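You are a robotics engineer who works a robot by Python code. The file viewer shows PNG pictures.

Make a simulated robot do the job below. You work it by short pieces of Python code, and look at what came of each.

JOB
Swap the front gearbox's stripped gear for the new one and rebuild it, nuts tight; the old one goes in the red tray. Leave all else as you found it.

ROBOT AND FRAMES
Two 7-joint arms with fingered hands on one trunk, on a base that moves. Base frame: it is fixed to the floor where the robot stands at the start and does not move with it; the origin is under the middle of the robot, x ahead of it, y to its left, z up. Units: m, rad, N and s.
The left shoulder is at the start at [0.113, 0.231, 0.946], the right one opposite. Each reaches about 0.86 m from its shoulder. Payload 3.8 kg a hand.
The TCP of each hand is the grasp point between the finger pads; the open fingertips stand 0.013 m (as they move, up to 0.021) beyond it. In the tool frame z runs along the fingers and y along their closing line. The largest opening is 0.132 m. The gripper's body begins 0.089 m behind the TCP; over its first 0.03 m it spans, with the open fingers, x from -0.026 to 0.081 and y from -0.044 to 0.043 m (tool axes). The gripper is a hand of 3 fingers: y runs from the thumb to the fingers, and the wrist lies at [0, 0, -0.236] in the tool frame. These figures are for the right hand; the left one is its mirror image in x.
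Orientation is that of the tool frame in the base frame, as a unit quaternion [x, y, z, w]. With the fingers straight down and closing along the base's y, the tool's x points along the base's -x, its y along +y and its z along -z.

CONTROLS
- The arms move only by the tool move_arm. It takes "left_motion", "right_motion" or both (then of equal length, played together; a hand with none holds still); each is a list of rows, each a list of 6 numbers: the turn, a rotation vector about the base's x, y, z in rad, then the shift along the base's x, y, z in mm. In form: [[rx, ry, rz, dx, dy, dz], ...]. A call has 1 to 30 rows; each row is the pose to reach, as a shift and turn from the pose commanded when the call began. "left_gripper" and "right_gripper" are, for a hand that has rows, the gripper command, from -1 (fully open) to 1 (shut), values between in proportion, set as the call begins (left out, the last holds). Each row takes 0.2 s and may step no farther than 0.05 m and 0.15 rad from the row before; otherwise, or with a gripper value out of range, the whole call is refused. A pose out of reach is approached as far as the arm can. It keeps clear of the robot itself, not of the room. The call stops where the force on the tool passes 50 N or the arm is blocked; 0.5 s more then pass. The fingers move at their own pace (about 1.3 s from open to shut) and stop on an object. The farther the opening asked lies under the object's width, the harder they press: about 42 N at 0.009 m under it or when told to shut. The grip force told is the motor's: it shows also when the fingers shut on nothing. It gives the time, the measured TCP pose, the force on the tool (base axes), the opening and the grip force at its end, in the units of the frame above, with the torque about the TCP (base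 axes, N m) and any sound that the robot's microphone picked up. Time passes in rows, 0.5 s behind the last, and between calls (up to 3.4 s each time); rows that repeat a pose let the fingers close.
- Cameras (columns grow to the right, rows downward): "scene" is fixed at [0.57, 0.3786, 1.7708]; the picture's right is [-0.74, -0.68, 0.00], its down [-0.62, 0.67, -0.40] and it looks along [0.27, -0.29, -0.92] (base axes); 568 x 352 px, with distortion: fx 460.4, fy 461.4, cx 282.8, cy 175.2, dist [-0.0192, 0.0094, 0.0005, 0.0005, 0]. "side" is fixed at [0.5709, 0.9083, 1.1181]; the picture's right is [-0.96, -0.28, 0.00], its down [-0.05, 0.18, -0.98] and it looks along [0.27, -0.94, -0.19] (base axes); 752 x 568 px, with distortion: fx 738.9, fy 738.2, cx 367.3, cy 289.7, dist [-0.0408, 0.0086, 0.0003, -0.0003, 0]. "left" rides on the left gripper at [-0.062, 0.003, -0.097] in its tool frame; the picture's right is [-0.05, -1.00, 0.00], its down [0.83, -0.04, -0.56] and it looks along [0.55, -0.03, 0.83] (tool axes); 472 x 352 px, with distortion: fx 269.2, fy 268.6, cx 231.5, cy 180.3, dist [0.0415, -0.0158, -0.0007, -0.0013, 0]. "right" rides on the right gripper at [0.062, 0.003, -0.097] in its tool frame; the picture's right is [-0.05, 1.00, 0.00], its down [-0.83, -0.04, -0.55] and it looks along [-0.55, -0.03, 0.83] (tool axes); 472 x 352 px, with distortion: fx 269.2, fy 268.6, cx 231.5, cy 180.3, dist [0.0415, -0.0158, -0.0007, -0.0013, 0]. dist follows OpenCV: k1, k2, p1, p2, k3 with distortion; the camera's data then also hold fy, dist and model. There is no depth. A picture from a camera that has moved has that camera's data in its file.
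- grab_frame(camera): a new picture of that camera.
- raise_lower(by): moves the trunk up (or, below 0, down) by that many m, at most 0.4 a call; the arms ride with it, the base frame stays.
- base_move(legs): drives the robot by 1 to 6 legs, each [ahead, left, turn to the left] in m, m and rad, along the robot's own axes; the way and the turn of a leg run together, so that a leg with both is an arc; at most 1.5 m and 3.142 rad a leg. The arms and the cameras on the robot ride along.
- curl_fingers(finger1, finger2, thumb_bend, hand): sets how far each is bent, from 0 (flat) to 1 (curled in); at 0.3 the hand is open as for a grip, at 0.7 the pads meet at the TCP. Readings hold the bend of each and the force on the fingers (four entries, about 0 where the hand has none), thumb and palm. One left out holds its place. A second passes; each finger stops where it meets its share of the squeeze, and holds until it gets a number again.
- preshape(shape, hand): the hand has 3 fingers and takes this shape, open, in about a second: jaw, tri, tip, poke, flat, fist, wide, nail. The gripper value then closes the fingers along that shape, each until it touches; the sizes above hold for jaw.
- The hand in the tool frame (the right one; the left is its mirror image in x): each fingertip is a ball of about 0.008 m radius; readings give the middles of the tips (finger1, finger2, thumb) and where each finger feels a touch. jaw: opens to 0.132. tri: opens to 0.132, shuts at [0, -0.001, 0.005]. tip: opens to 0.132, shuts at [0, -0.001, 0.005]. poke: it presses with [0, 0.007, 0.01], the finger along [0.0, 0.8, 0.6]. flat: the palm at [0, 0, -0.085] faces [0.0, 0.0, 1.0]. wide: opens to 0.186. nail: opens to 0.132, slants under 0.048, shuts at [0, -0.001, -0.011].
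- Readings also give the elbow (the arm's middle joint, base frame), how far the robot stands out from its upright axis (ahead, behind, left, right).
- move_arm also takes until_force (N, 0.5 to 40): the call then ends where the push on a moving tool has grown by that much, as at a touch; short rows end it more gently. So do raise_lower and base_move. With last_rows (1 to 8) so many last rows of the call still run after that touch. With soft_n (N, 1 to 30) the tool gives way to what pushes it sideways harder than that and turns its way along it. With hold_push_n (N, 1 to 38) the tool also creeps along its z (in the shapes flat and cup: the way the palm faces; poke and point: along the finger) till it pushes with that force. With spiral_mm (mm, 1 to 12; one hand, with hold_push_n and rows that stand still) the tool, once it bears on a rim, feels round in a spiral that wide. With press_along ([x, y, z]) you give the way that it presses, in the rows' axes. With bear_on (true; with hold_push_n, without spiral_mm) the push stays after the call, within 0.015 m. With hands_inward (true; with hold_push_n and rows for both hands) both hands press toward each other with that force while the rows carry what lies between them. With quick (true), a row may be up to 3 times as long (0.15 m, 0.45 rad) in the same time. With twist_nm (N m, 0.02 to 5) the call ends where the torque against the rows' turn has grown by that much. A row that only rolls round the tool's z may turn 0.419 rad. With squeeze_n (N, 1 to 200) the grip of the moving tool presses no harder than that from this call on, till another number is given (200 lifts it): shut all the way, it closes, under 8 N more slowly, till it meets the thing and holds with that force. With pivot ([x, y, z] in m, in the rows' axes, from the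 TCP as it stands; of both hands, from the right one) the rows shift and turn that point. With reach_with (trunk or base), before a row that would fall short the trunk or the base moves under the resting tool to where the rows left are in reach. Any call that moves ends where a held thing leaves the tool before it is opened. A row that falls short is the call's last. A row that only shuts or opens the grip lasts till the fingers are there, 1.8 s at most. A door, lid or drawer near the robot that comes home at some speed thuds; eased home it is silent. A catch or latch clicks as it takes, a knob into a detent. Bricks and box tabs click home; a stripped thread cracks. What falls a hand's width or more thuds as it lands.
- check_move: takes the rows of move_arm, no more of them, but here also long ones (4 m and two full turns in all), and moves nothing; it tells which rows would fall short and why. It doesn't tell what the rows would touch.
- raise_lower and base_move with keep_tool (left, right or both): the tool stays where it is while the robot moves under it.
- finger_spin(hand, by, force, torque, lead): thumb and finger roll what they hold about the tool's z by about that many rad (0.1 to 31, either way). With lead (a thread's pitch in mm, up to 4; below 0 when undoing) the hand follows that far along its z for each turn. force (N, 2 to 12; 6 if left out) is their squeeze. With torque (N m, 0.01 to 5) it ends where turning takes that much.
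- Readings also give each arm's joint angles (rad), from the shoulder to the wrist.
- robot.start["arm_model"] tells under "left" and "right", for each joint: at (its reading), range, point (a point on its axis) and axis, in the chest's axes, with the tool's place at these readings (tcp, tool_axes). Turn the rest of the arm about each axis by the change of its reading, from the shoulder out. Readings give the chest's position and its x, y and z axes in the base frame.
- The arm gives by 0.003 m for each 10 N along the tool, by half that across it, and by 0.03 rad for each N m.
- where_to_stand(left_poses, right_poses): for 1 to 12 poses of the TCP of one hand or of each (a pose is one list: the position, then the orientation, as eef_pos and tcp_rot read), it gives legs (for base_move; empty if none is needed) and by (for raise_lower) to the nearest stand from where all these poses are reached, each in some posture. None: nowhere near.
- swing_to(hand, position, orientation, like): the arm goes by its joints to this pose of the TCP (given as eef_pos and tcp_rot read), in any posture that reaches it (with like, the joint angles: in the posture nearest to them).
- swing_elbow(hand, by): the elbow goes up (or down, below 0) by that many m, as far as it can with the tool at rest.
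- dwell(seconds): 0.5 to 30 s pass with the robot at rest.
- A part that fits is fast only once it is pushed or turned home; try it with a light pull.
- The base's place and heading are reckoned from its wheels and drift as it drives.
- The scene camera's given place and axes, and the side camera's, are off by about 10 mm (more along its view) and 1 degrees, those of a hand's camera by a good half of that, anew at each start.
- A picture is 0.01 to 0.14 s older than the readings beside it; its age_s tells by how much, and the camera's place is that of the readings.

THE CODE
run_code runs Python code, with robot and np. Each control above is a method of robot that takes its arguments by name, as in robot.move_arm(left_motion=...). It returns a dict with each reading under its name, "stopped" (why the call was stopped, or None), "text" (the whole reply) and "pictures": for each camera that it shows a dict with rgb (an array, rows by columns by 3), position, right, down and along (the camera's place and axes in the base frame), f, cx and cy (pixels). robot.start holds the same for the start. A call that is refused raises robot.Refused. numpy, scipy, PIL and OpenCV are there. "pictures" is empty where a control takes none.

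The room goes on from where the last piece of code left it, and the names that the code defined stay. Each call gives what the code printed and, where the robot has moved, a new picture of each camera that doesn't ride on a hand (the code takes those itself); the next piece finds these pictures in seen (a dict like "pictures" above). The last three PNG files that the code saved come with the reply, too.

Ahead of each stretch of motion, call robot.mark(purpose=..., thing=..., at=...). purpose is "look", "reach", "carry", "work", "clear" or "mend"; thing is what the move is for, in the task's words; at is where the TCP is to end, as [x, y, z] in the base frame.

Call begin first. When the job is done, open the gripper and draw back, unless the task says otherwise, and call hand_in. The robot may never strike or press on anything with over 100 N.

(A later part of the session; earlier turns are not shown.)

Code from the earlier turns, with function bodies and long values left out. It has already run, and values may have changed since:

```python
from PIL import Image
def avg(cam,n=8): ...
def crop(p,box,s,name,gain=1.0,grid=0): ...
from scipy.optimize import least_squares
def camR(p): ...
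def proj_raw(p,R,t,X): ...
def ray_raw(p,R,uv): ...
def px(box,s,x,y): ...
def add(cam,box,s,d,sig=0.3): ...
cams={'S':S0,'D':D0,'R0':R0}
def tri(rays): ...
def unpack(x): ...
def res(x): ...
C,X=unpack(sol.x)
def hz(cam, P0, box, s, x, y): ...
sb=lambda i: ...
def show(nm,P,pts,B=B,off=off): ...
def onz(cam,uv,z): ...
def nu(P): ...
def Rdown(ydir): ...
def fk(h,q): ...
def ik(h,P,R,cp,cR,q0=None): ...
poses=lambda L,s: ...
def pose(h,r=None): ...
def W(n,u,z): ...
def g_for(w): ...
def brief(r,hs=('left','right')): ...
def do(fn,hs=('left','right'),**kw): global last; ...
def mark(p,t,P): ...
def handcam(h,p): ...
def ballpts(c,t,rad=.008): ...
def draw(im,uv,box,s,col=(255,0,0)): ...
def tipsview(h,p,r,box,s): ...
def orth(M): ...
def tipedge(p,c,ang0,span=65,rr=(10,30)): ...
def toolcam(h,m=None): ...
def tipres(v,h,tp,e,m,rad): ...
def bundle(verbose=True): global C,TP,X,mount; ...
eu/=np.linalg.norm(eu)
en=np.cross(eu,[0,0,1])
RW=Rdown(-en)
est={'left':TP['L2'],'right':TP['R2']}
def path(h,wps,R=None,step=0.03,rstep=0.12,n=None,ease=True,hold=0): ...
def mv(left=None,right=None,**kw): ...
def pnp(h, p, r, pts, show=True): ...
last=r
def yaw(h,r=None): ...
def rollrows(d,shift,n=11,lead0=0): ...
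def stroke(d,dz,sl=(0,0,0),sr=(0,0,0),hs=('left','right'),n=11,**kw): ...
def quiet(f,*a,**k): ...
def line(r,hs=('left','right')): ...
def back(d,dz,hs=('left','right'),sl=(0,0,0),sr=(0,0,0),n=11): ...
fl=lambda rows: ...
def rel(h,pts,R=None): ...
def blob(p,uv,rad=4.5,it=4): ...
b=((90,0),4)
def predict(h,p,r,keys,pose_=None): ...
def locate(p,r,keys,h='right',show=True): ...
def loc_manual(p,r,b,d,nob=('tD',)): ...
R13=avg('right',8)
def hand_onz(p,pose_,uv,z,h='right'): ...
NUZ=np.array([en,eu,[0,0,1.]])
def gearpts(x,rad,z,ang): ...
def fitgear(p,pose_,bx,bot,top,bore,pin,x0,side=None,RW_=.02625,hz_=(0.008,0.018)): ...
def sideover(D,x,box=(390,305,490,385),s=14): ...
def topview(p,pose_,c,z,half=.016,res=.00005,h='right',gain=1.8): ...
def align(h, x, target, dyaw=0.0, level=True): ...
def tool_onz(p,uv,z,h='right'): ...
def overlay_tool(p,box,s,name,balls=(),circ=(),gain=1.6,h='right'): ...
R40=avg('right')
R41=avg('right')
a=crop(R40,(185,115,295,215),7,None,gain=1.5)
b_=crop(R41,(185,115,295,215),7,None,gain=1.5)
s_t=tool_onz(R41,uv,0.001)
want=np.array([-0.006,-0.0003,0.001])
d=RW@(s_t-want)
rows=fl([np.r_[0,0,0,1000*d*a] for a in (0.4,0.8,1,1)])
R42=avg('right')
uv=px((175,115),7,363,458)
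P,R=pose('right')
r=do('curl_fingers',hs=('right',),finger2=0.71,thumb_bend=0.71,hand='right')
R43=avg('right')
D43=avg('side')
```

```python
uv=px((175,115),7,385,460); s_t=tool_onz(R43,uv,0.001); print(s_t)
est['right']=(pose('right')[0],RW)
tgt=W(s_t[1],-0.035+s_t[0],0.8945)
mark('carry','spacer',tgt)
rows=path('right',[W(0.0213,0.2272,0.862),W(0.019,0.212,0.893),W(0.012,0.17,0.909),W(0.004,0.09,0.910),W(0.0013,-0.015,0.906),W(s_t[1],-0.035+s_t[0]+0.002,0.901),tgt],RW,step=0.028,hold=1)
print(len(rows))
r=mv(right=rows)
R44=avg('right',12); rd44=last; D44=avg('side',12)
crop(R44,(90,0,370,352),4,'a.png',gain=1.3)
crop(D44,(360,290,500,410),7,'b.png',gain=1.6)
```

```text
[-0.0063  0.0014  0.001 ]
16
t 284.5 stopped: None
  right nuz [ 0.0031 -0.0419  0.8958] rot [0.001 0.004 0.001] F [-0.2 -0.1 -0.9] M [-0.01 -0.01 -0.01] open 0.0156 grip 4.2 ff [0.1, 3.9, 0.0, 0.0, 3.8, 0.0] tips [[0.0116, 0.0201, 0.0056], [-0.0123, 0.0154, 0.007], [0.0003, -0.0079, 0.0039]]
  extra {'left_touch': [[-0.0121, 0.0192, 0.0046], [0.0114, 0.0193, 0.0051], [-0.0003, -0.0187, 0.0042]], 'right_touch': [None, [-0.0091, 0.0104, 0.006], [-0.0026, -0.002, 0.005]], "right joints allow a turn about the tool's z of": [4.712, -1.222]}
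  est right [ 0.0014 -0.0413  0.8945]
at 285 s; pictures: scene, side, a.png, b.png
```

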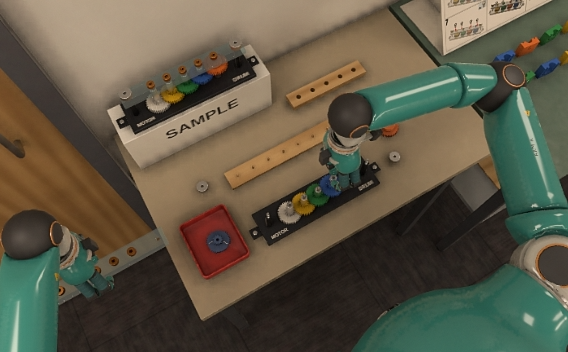

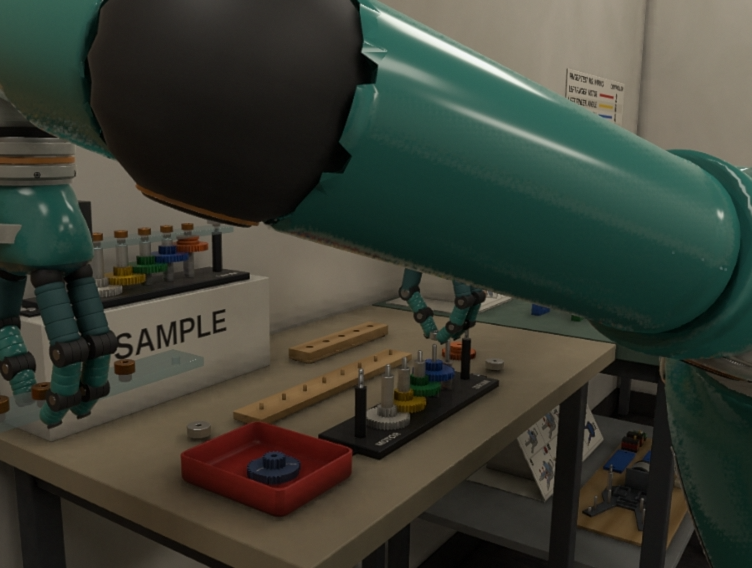

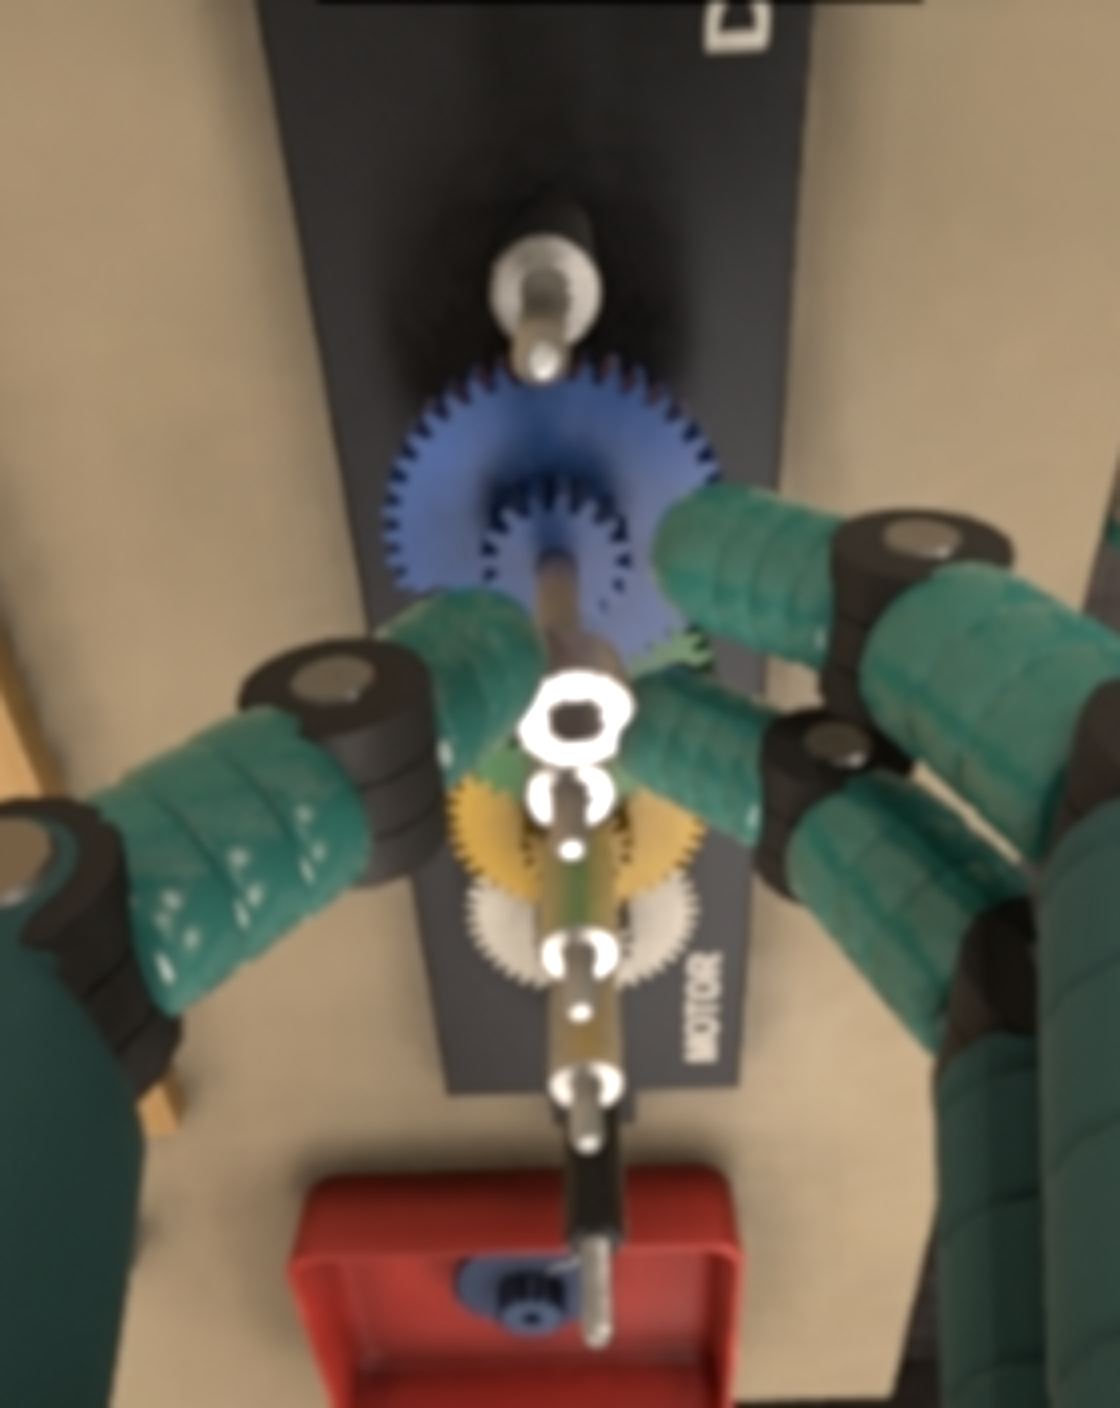

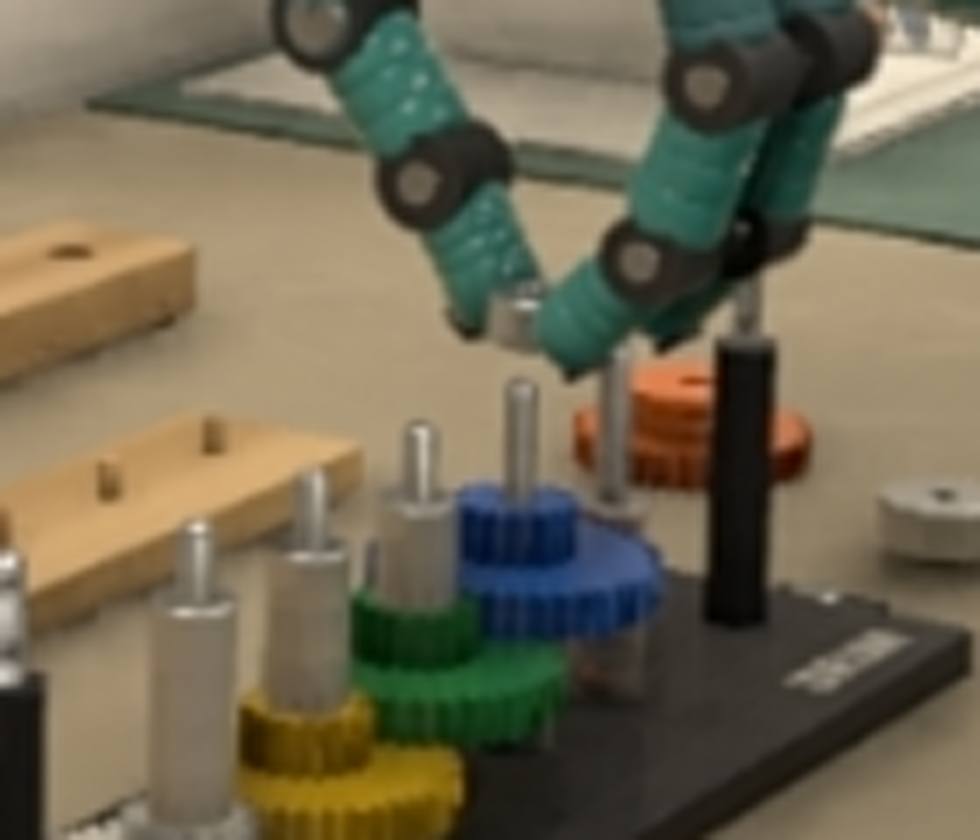

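```python
T44=loc_manual(R44,rd44,b,dict(t5=(542,362),t3=(571,850),t2=(580,1012),t1=(588,1143)),nob=())
crop(R44,(205,135,265,205),14,'a.png',gain=1.0,grid=5)
crop(D44,(418,322,452,366),22,'b.png',gain=1.6,grid=5)
```

```text
right pnp [ 0.0014 -0.042   0.8975] [0.0009 0.0041 0.0014] res px [-0.1 -0.1  0.2  0.2  0.1 -0.  -0.  -0.1]
at 285 s; pictures: a.png, b.png
```

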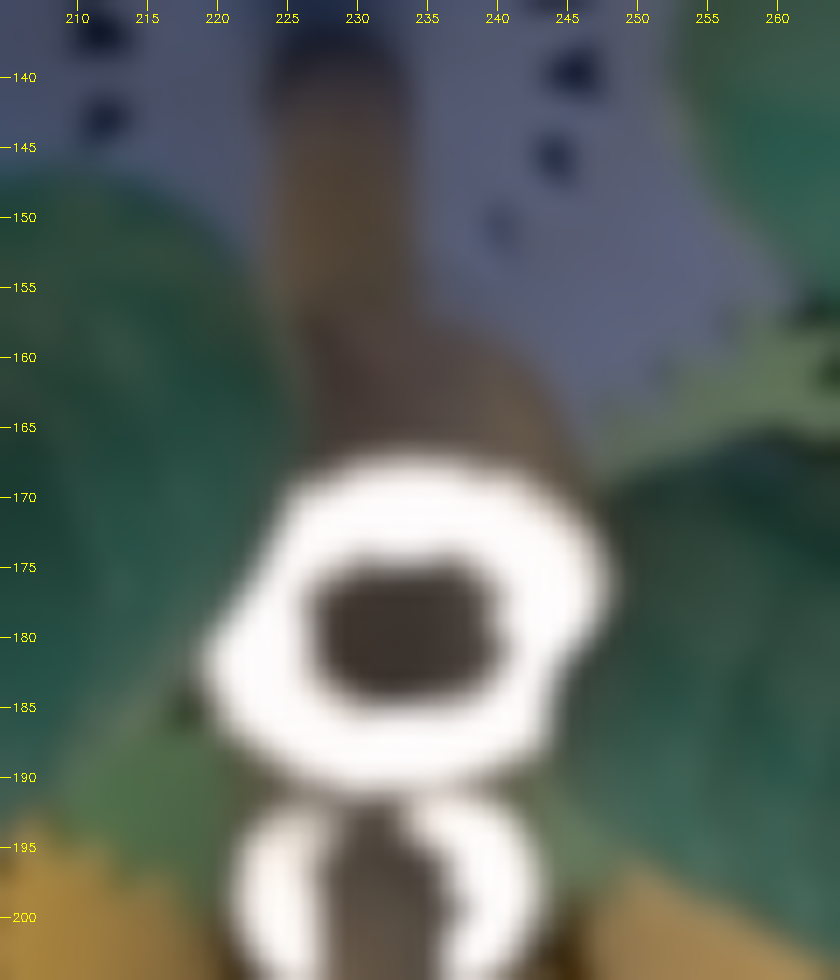

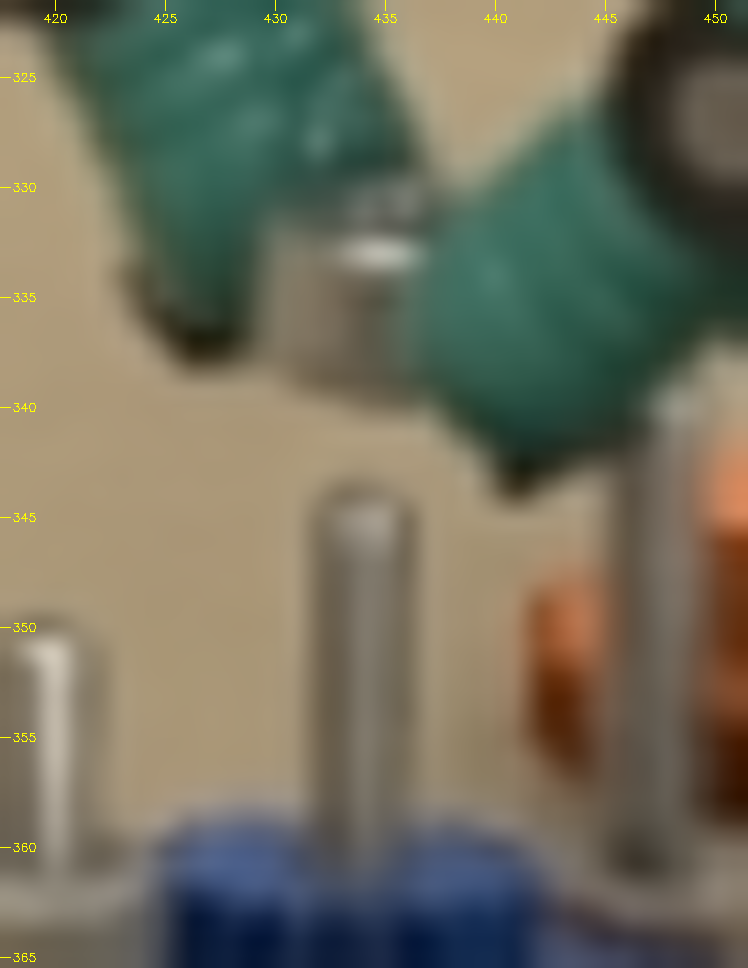

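```python
def fitspacer(p,pose_,top,bore,bot,sideb,sidet,sidel,x0,H=0.009):
    P,R=pose_; Rc,tc=toolcam('right'); Rk,tk=R@Rc,P+R@tc
    fine=np.linspace(0,2*np.pi,720)
    def dist(q,u): 
        u=np.array(u,float).reshape(-1,2); return np.min(np.linalg.norm(u[:,None]-q[None],axis=2),1)
    def f(x):
        r=[dist(proj_raw(p,Rk,tk,gearpts(x,x[5]+x[6],H,fine)),top)/.4,
           (proj_raw(p,Rk,tk,gearpts(x,0,H,[0.]))[0]-bore)/.2,
           dist(proj_raw(p,Rk,tk,gearpts(x,x[5],0,fine)),bot)/.5,
           [(x[5]-.0065)/.0002,(x[6]-.0002)/.0002],x[3:5]/.2]
        if len(sideb): r.append(dist(proj_raw(cams['D'],*C['D'],gearpts(x,x[5],0,fine)),sideb)/.4)
        if len(sidet): r.append((proj_raw(cams['D'],*C['D'],gearpts(x,0,H,[0.]))[0]-sidet)/.5)
        for (uu,vv,zz) in sidel:
            q=proj_raw(cams['D'],*C['D'],gearpts(x,x[5],zz,fine)); r.append([(q[:,0].min()-uu)/.3])
        return np.concatenate(r)
    s=least_squares(f,np.r_[x0,0,0,.0065,.0002],x_scale=[.001]*3+[.05]*2+[.001]*2)
    sd=np.sqrt(np.diag(np.linalg.pinv(s.jac.T@s.jac)))
    print('spacer bottom',s.x[:3],'tilt',s.x[3:5],'r',s.x[5:],'cost',round(s.cost,1),len(s.fun),'sd',sd[:5]); return s.x
top=[(233.5,167.2),(240,168.3),(245,171.3),(248,176),(227,169),(219,182),(221,186.3),(226,189.6),(231,190.8),(237,190.3),(242,188.2)]
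bot=[(231,157),(236,157.8),(240,159.8),(243.5,163)]
xs=fitspacer(R44,T44,top,(233.3,179.7),bot,[(430,338.4),(432.5,339.6),(436,340.2)],(434.8,330.8),[(429.8,332,.008),(429.0,337.3,.001)],(0,-.035,.886))
xs0=fitspacer(R44,T44,top,(233.3,179.7),bot,[],[],[],(0,-.035,.886))
def spover(p,pose_,D,x,bh=(205,135,265,205),bd=(418,322,452,366)):
    P,R=pose_; Rc,tc=toolcam('right'); Rk,tk=R@Rc,P+R@tc; t=np.linspace(0,6.283,50)
    a=crop(p,bh,13,None); d=crop(D,bd,int(13*(bh[3]-bh[1])/(bd[3]-bd[1])),None,1.6); sd=int(13*(bh[3]-bh[1])/(bd[3]-bd[1]))
    for rad,z in ((x[5],0),(x[5],.009),(.003,.009)):
        draw(a,proj_raw(p,Rk,tk,gearpts(x,rad,z,t)),bh,13,(255,0,255)); draw(d,proj_raw(cams['D'],*C['D'],gearpts(x,rad,z,t)),bd,sd,(255,0,255))
    for z in (.8774,.876,.855):
        q=gearpts([0,-.035,z,0,0],.0025 if z<.877 else .001,0,t)
        draw(a,proj_raw(p,Rk,tk,q),bh,13,(255,255,0)); draw(d,proj_raw(cams['D'],*C['D'],q),bd,sd,(255,255,0))
    h=min(a.shape[0],d.shape[0]); Image.fromarray(np.hstack([a[:h],d[:h]])).save('a.png')
spover(R44,T44,D44,xs)
```

```text
spacer bottom [-0.0008 -0.0345  0.8847] tilt [-0.0515 -0.1068] r [0.0067 0.0002] cost 4.2 28 sd [0.0002 0.0002 0.0002 0.0227 0.0221]
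spacer bottom [-0.001  -0.0356  0.8862] tilt [-0.0535 -0.0934] r [0.0065 0.0003] cost 1.7 21 sd [0.0002 0.0017 0.0026 0.0259 0.0241]
at 285 s; pictures: a.png
```

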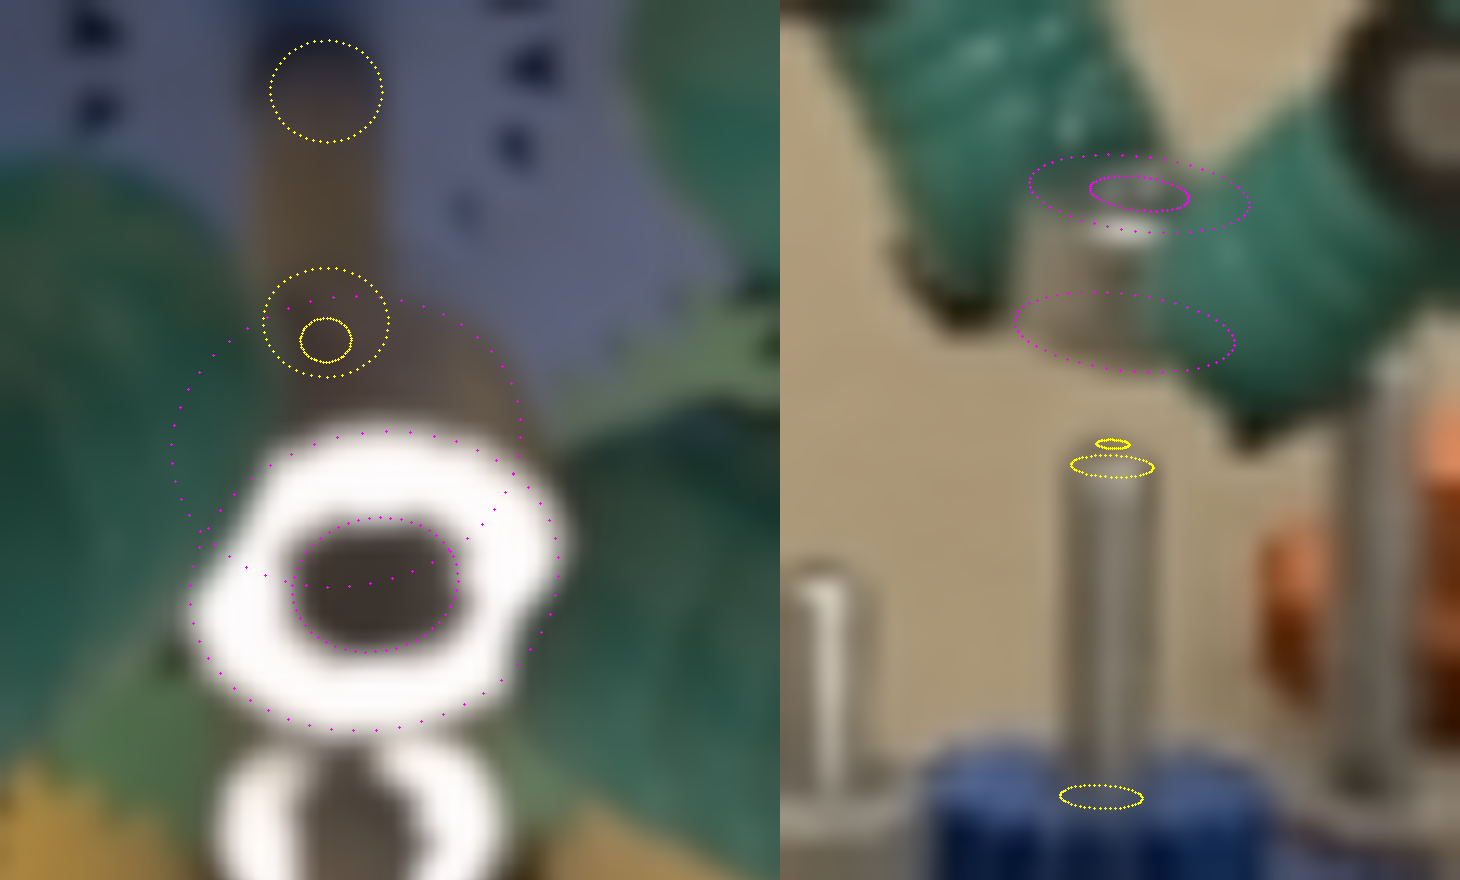

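```python
est['right']=T44
Pn,Rn_=align('right',xs,W(0,-0.035,0.8797))
mark('carry','spacer',Pn)
rows=path('right',[Pn],Rn_,n=4,hold=1)
r=mv(right=rows)
R45=avg('right',12); rd45=last; D45=avg('side',12)
crop(R45,(90,0,370,352),4,'a.png',gain=1.3)
crop(R45,(205,135,265,205),14,'b.png',gain=1.0,grid=5)
crop(D45,(418,322,452,366),22,'c.png',gain=1.6,grid=5)
```

```text
t 285.8 stopped: None
  right nuz [ 0.0049 -0.0418  0.8894] rot [0.053 0.105 0.006] F [-0.1  0.4  0.5] M [ 0.   -0.01 -0.02] open 0.0156 grip 3.1 ff [0.0, 3.9, 0.1, 0.1, 3.8, 0.0] tips [[0.0116, 0.0201, 0.0056], [-0.0123, 0.0154, 0.007], [0.0003, -0.0079, 0.0039]]
  extra {'left_touch': [[-0.0122, 0.0192, 0.0049], [0.0107, 0.0194, 0.005], [0.0003, -0.019, 0.0039]], 'right_touch': [None, [-0.0097, 0.01, 0.0061], [-0.0027, -0.0023, 0.0053]], "right joints allow a turn about the tool's z of": [4.887, -1.222]}
  est right [ 0.0035 -0.0431  0.8918]
at 286 s; pictures: scene, side, a.png, b.png, c.png
```

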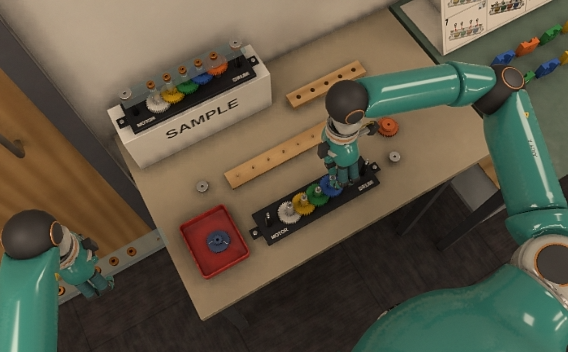

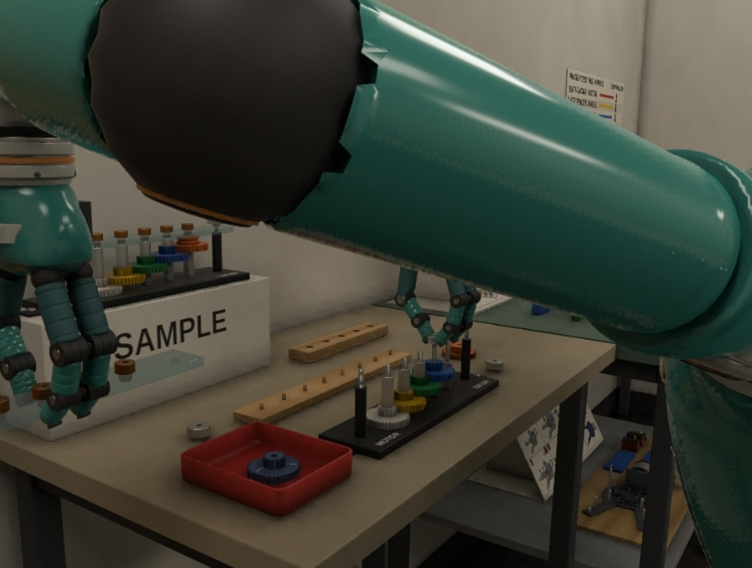

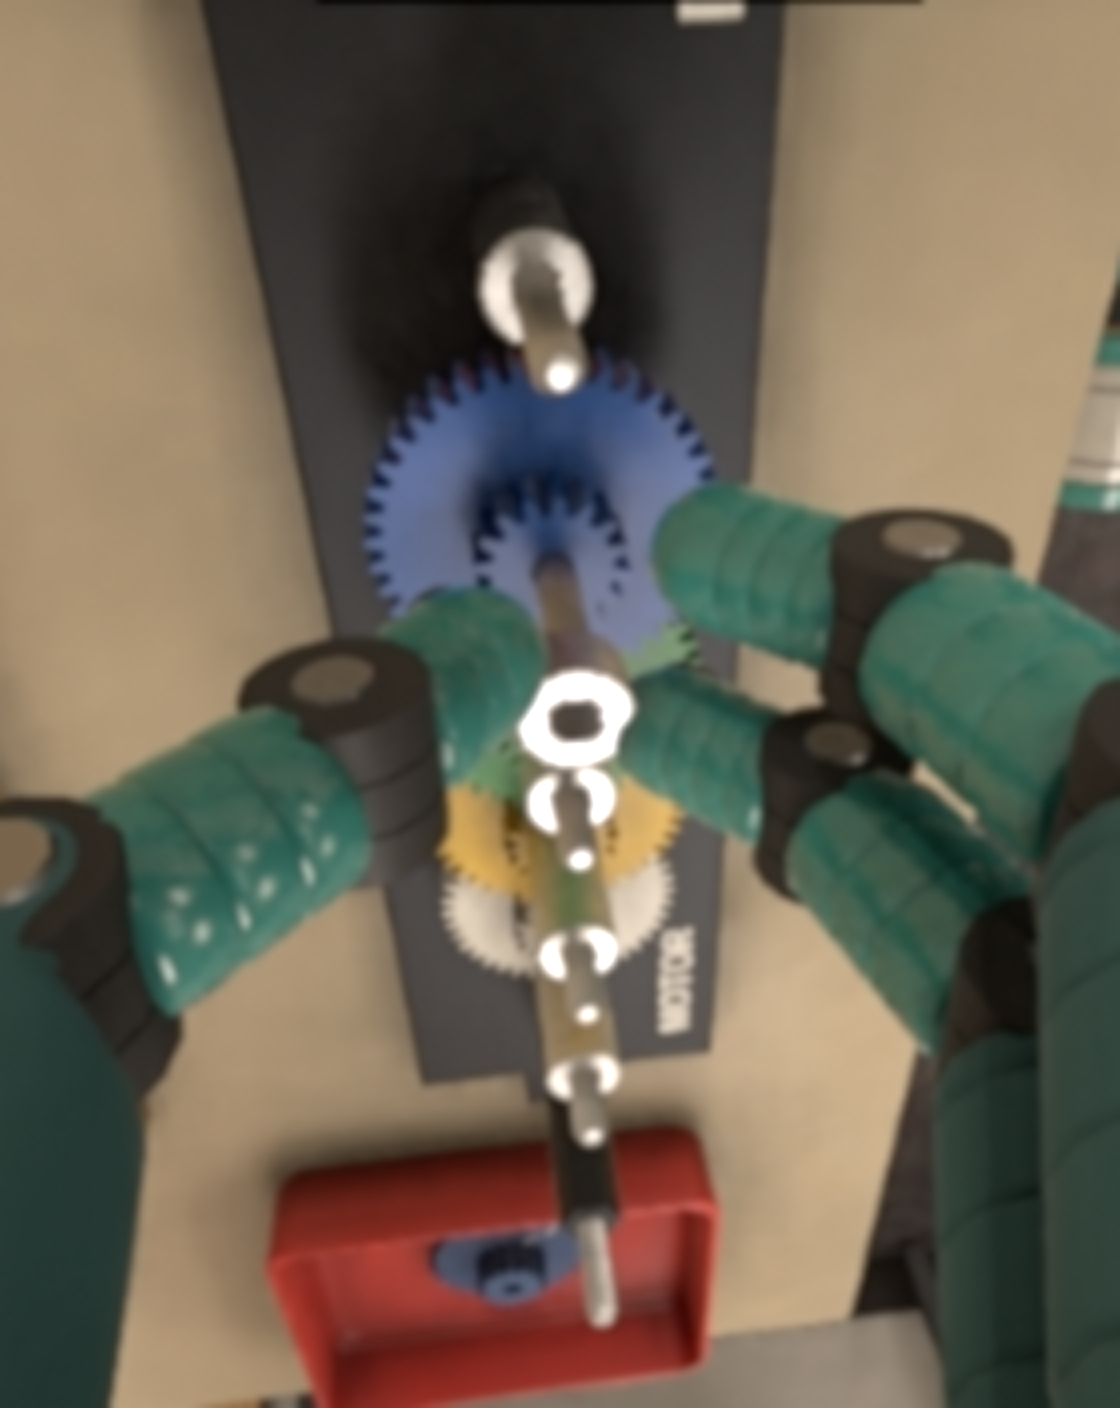

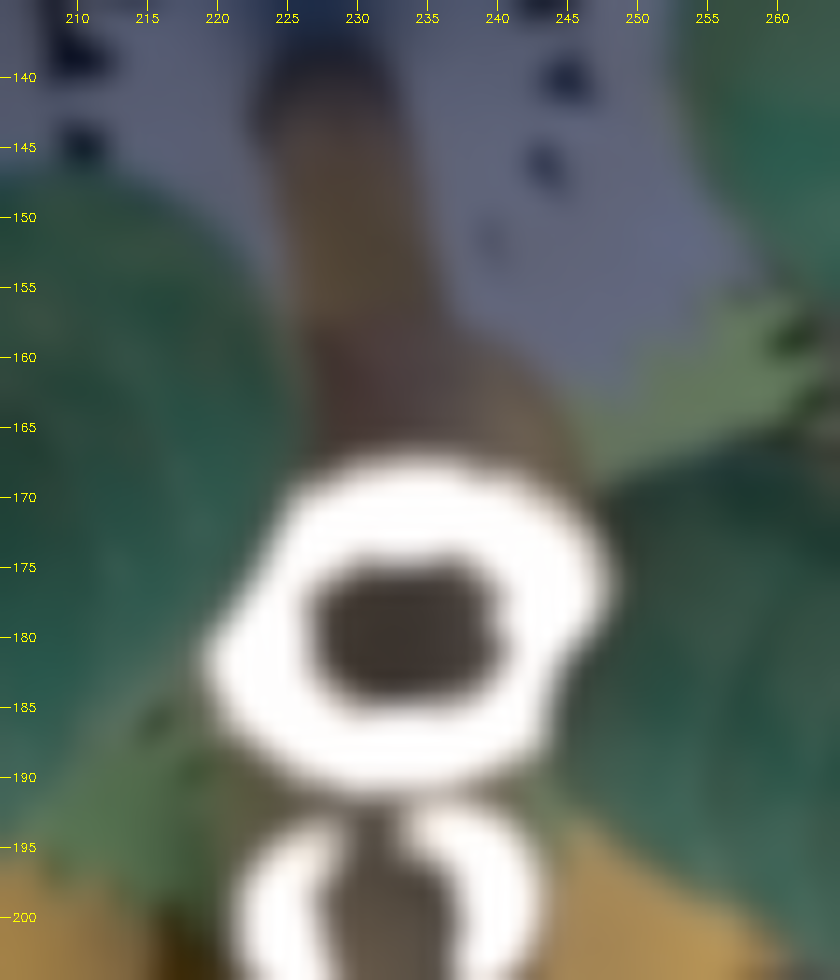

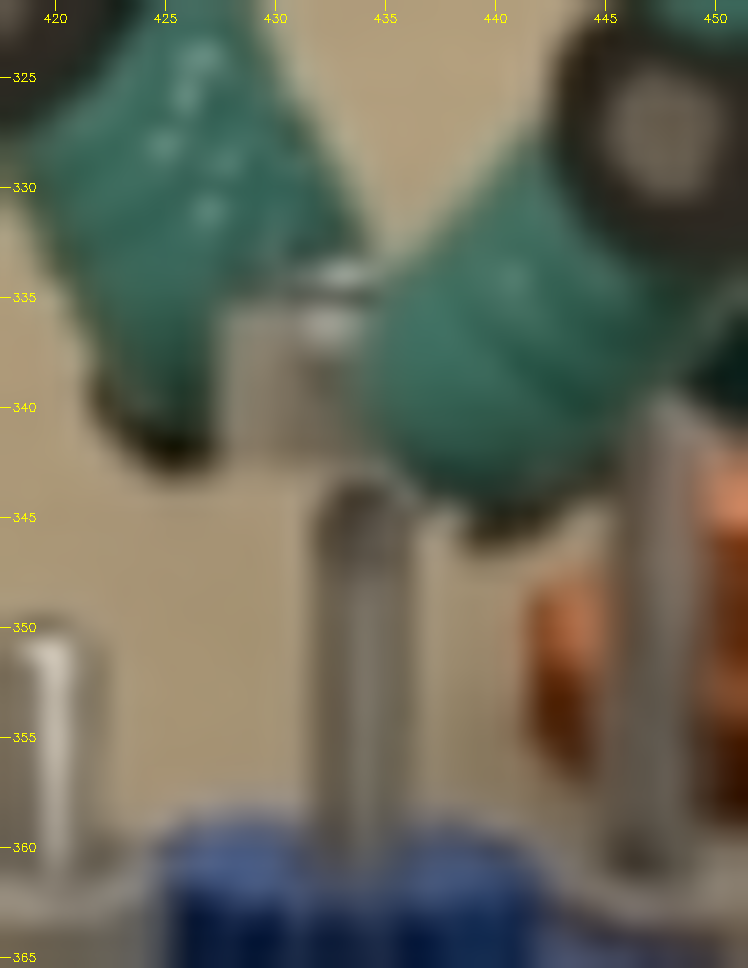

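```python
T45=loc_manual(R45,rd45,b,dict(t5=(561,373),t3=(581,859),t2=(588,1013),t1=(592,1135)),nob=())
def carry_x(x,T0,T1):
    dR=T1[1]@T0[1].T; c=T1[0]+dR@(W(*x[:3])-T0[0]); ax=dR@(gearpts(x,0,1.,[0.])[0]-W(*x[:3])); a=NUZ@ax
    y=np.array(x,float).copy(); y[:3]=nu(c); y[3]=-a[1]; y[4]=a[0]; return y
xp=carry_x(xs,T44,T45); print('predicted',xp)
xs2=fitspacer(R45,T45,top,(233.3,179.7),bot,[(429,342.4),(431,342.7)],(432.6,334.9),[(427.7,336,.008),(427.6,341.5,.001)],xp[:3])
spover(R45,T45,D45,xs2)
```

```text
right pnp [ 0.0045 -0.0417  0.8916] [0.0544 0.1048 0.0063] res px [-0.1 -0.   0.2 -0.1 -0.   0.  -0.   0.1]
predicted [ 0.001  -0.0336  0.8795  0.0022 -0.0062  0.0067  0.0002]
spacer bottom [ 0.001 -0.034  0.88 ] tilt [-0.0012  0.0018] r [0.0066 0.0002] cost 3.3 27 sd [0.0002 0.0003 0.0002 0.0222 0.0288]
at 286 s; pictures: a.png
```

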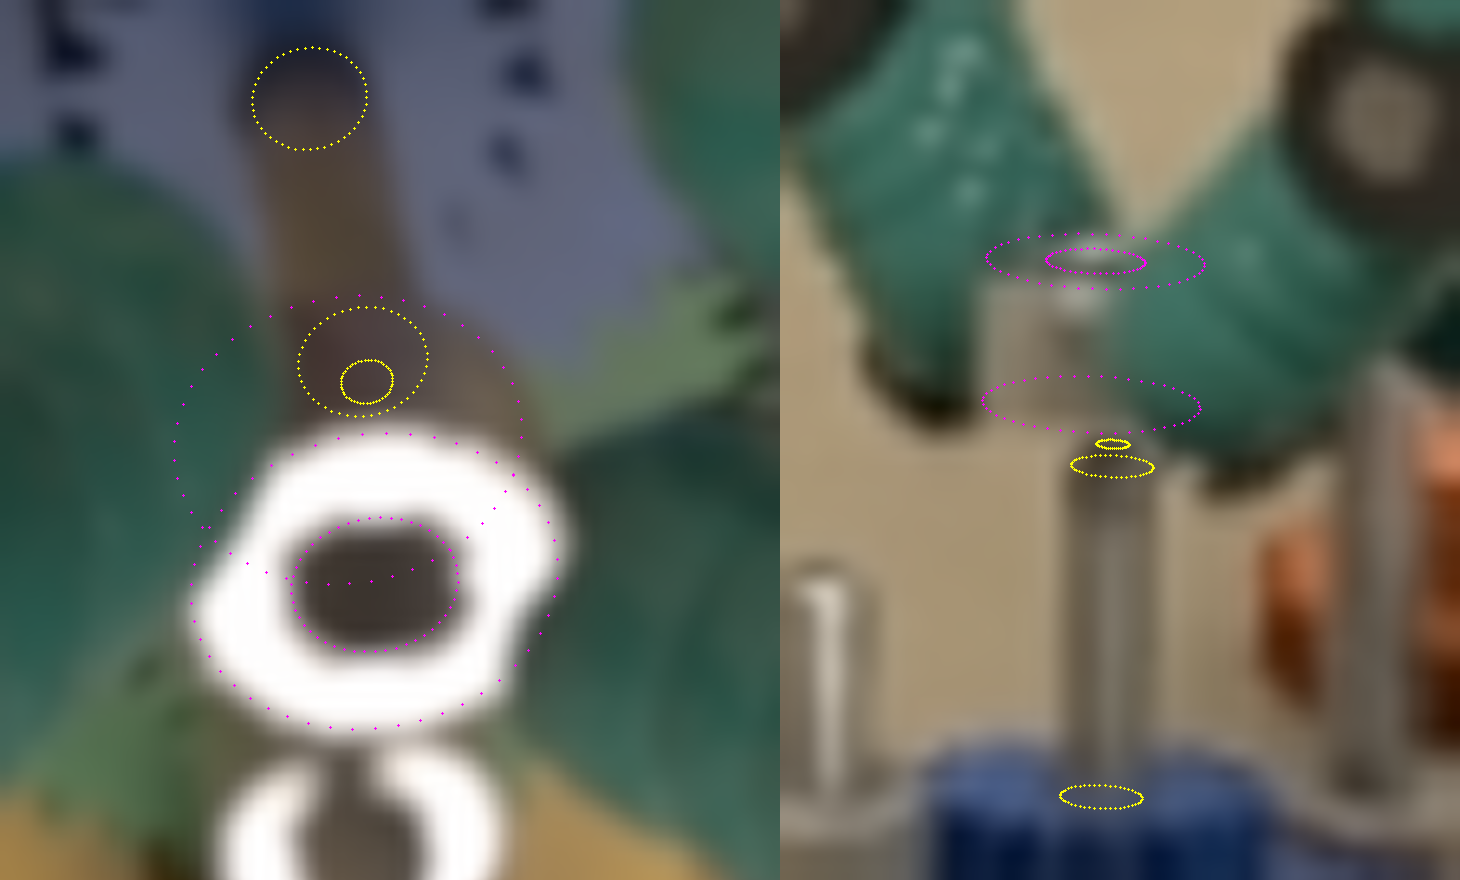

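```python
est['right']=T45
P0=T45[0]; dxy=-en*0.0010-eu*0.0011
pts=[P0+dxy*0.9, P0+dxy+[0,0,-.0007], P0+dxy+[0,0,-.0018]]+[P0+dxy+[0,0,-z] for z in (.003,.0045,.006,.008)]
mark('carry','spacer',P0+dxy+[0,0,-.022])
r=mv(right=rel('right',pts),until_force=3)
R46=avg('right',12); rd46=last; D46=avg('side',12)
a=crop(R46,(205,135,265,205),13,None,gain=1.0,grid=5)
d=crop(D46,(418,322,452,366),20,None,gain=1.6,grid=5)
Image.fromarray(np.hstack([a[:880],d[:880]])).save('a.png')
```

```text
t 287.7 stopped: None
  right nuz [ 0.0055 -0.0431  0.8808] rot [0.055 0.103 0.008] F [0.4 0.1 1. ] M [-0.01 -0.01 -0.02] open 0.0156 grip 3.7 ff [0.1, 3.8, 0.1, 0.0, 3.9, 0.1] tips [[0.0116, 0.0201, 0.0056], [-0.0123, 0.0154, 0.007], [0.0003, -0.0079, 0.0039]]
  extra {'left_touch': [[-0.0126, 0.0192, 0.0048], [0.0105, 0.0193, 0.0049], [-0.0001, -0.0188, 0.0044]], 'right_touch': [None, [-0.0095, 0.01, 0.0066], [-0.0029, -0.0022, 0.0049]], "right joints allow a turn about the tool's z of": [4.887, -1.222]}
  est right [ 0.0035 -0.0428  0.8836]
at 288 s; pictures: scene, side, a.png
```

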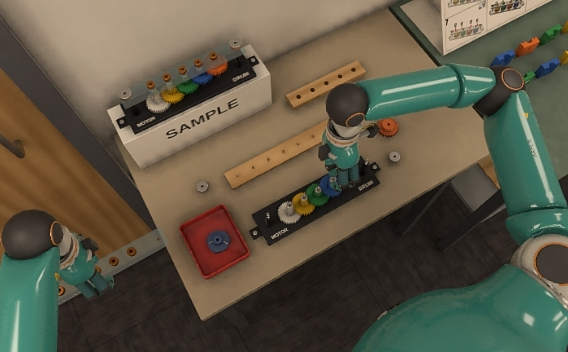

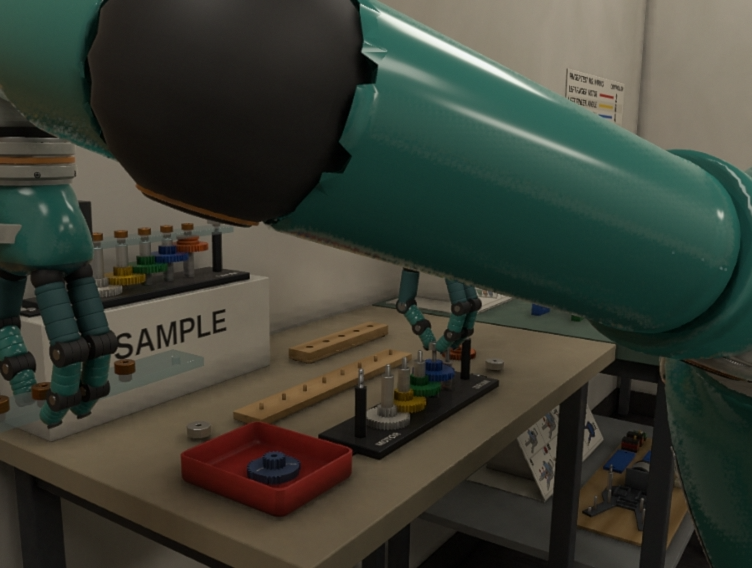

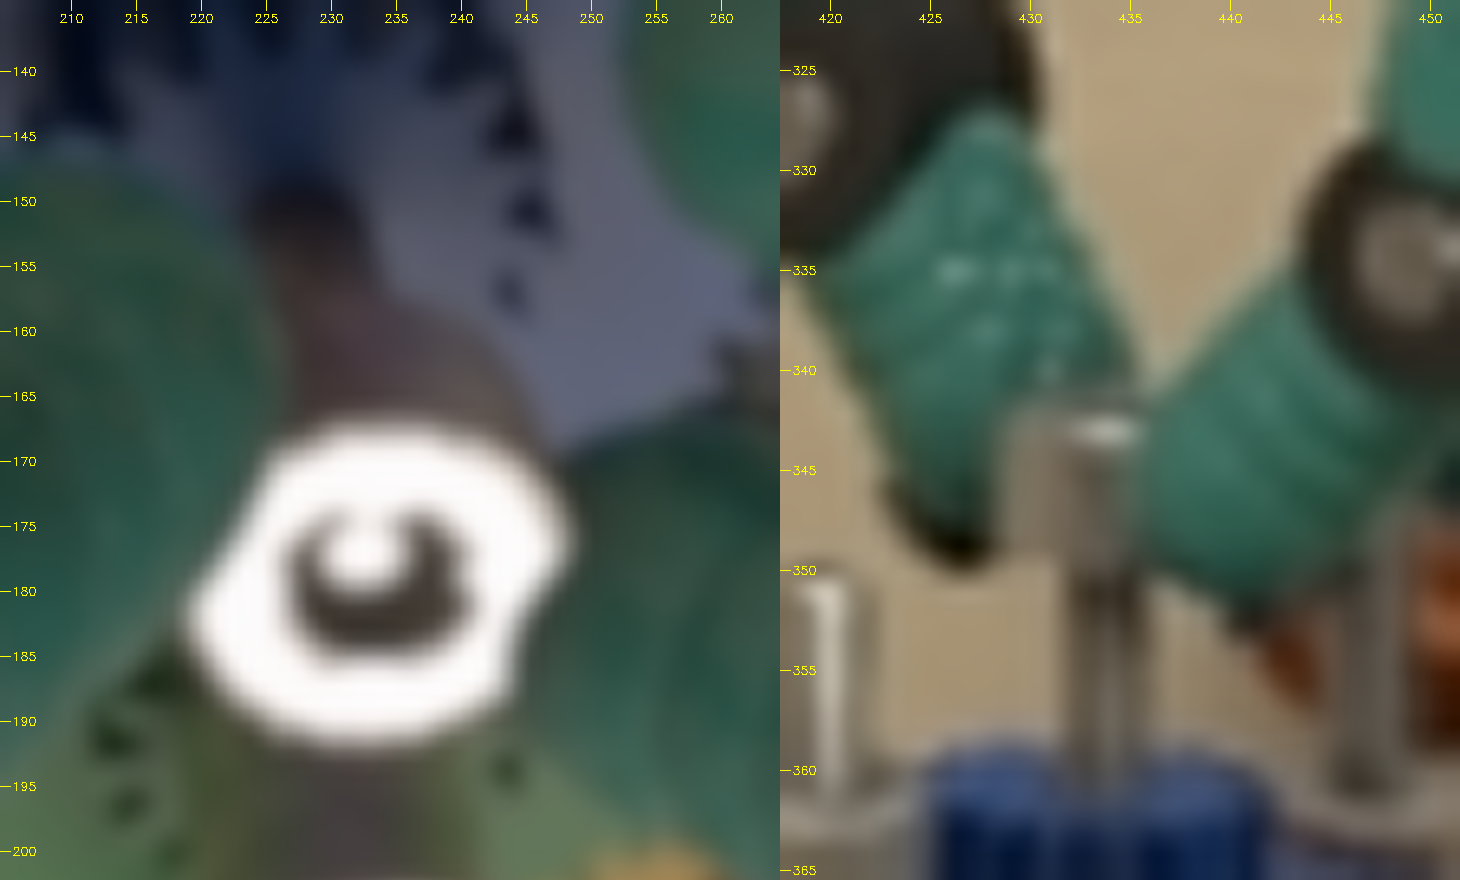

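```python
P0=est['right'][0]
pts=[P0+[0,0,-z] for z in (.004,.008,.012,.015)]
mark('carry','spacer',pts[-1])
r=mv(right=rel('right',pts),until_force=3.5)
R47=avg('right',6); D47=avg('side',6)
a=crop(R47,(175,115,295,225),7,None,gain=1.2)
d=crop(D47,(405,325,475,395),11,None,gain=1.6,grid=10)
Image.fromarray(np.hstack([a[:770],d[:770]])).save('a.png')
a=crop(R13,(140,80,330,260),4,None,gain=1.2); d=crop(D44,(435,325,495,375),14,None,gain=1.6,grid=10)
Image.fromarray(np.hstack([a[:700],d[:700]])).save('b.png')
```

```text
t 289.0 stopped: None
  right nuz [ 0.0029 -0.0419  0.8672] rot [0.055 0.103 0.008] F [-0.  -0.9 -0.6] M [0.03 0.03 0.01] open 0.017 grip 3.0 ff [0.1, 2.6, 0.0, 0.1, 2.8, 0.0] tips [[0.0116, 0.0201, 0.0056], [-0.0115, 0.013, 0.0061], [-0.0008, -0.0087, 0.0035]]
  extra {'left_touch': [[-0.0117, 0.0192, 0.0049], [0.0112, 0.0186, 0.0056], [-0.0007, -0.0179, 0.0051]], 'right_touch': [None, [-0.0079, 0.0094, 0.0055], [-0.0034, -0.0031, 0.0034]], "right joints allow a turn about the tool's z of": [4.887, -1.222]}
  est right [ 0.0035 -0.0428  0.8686]
at 289 s; pictures: scene, side, a.png, b.png
```

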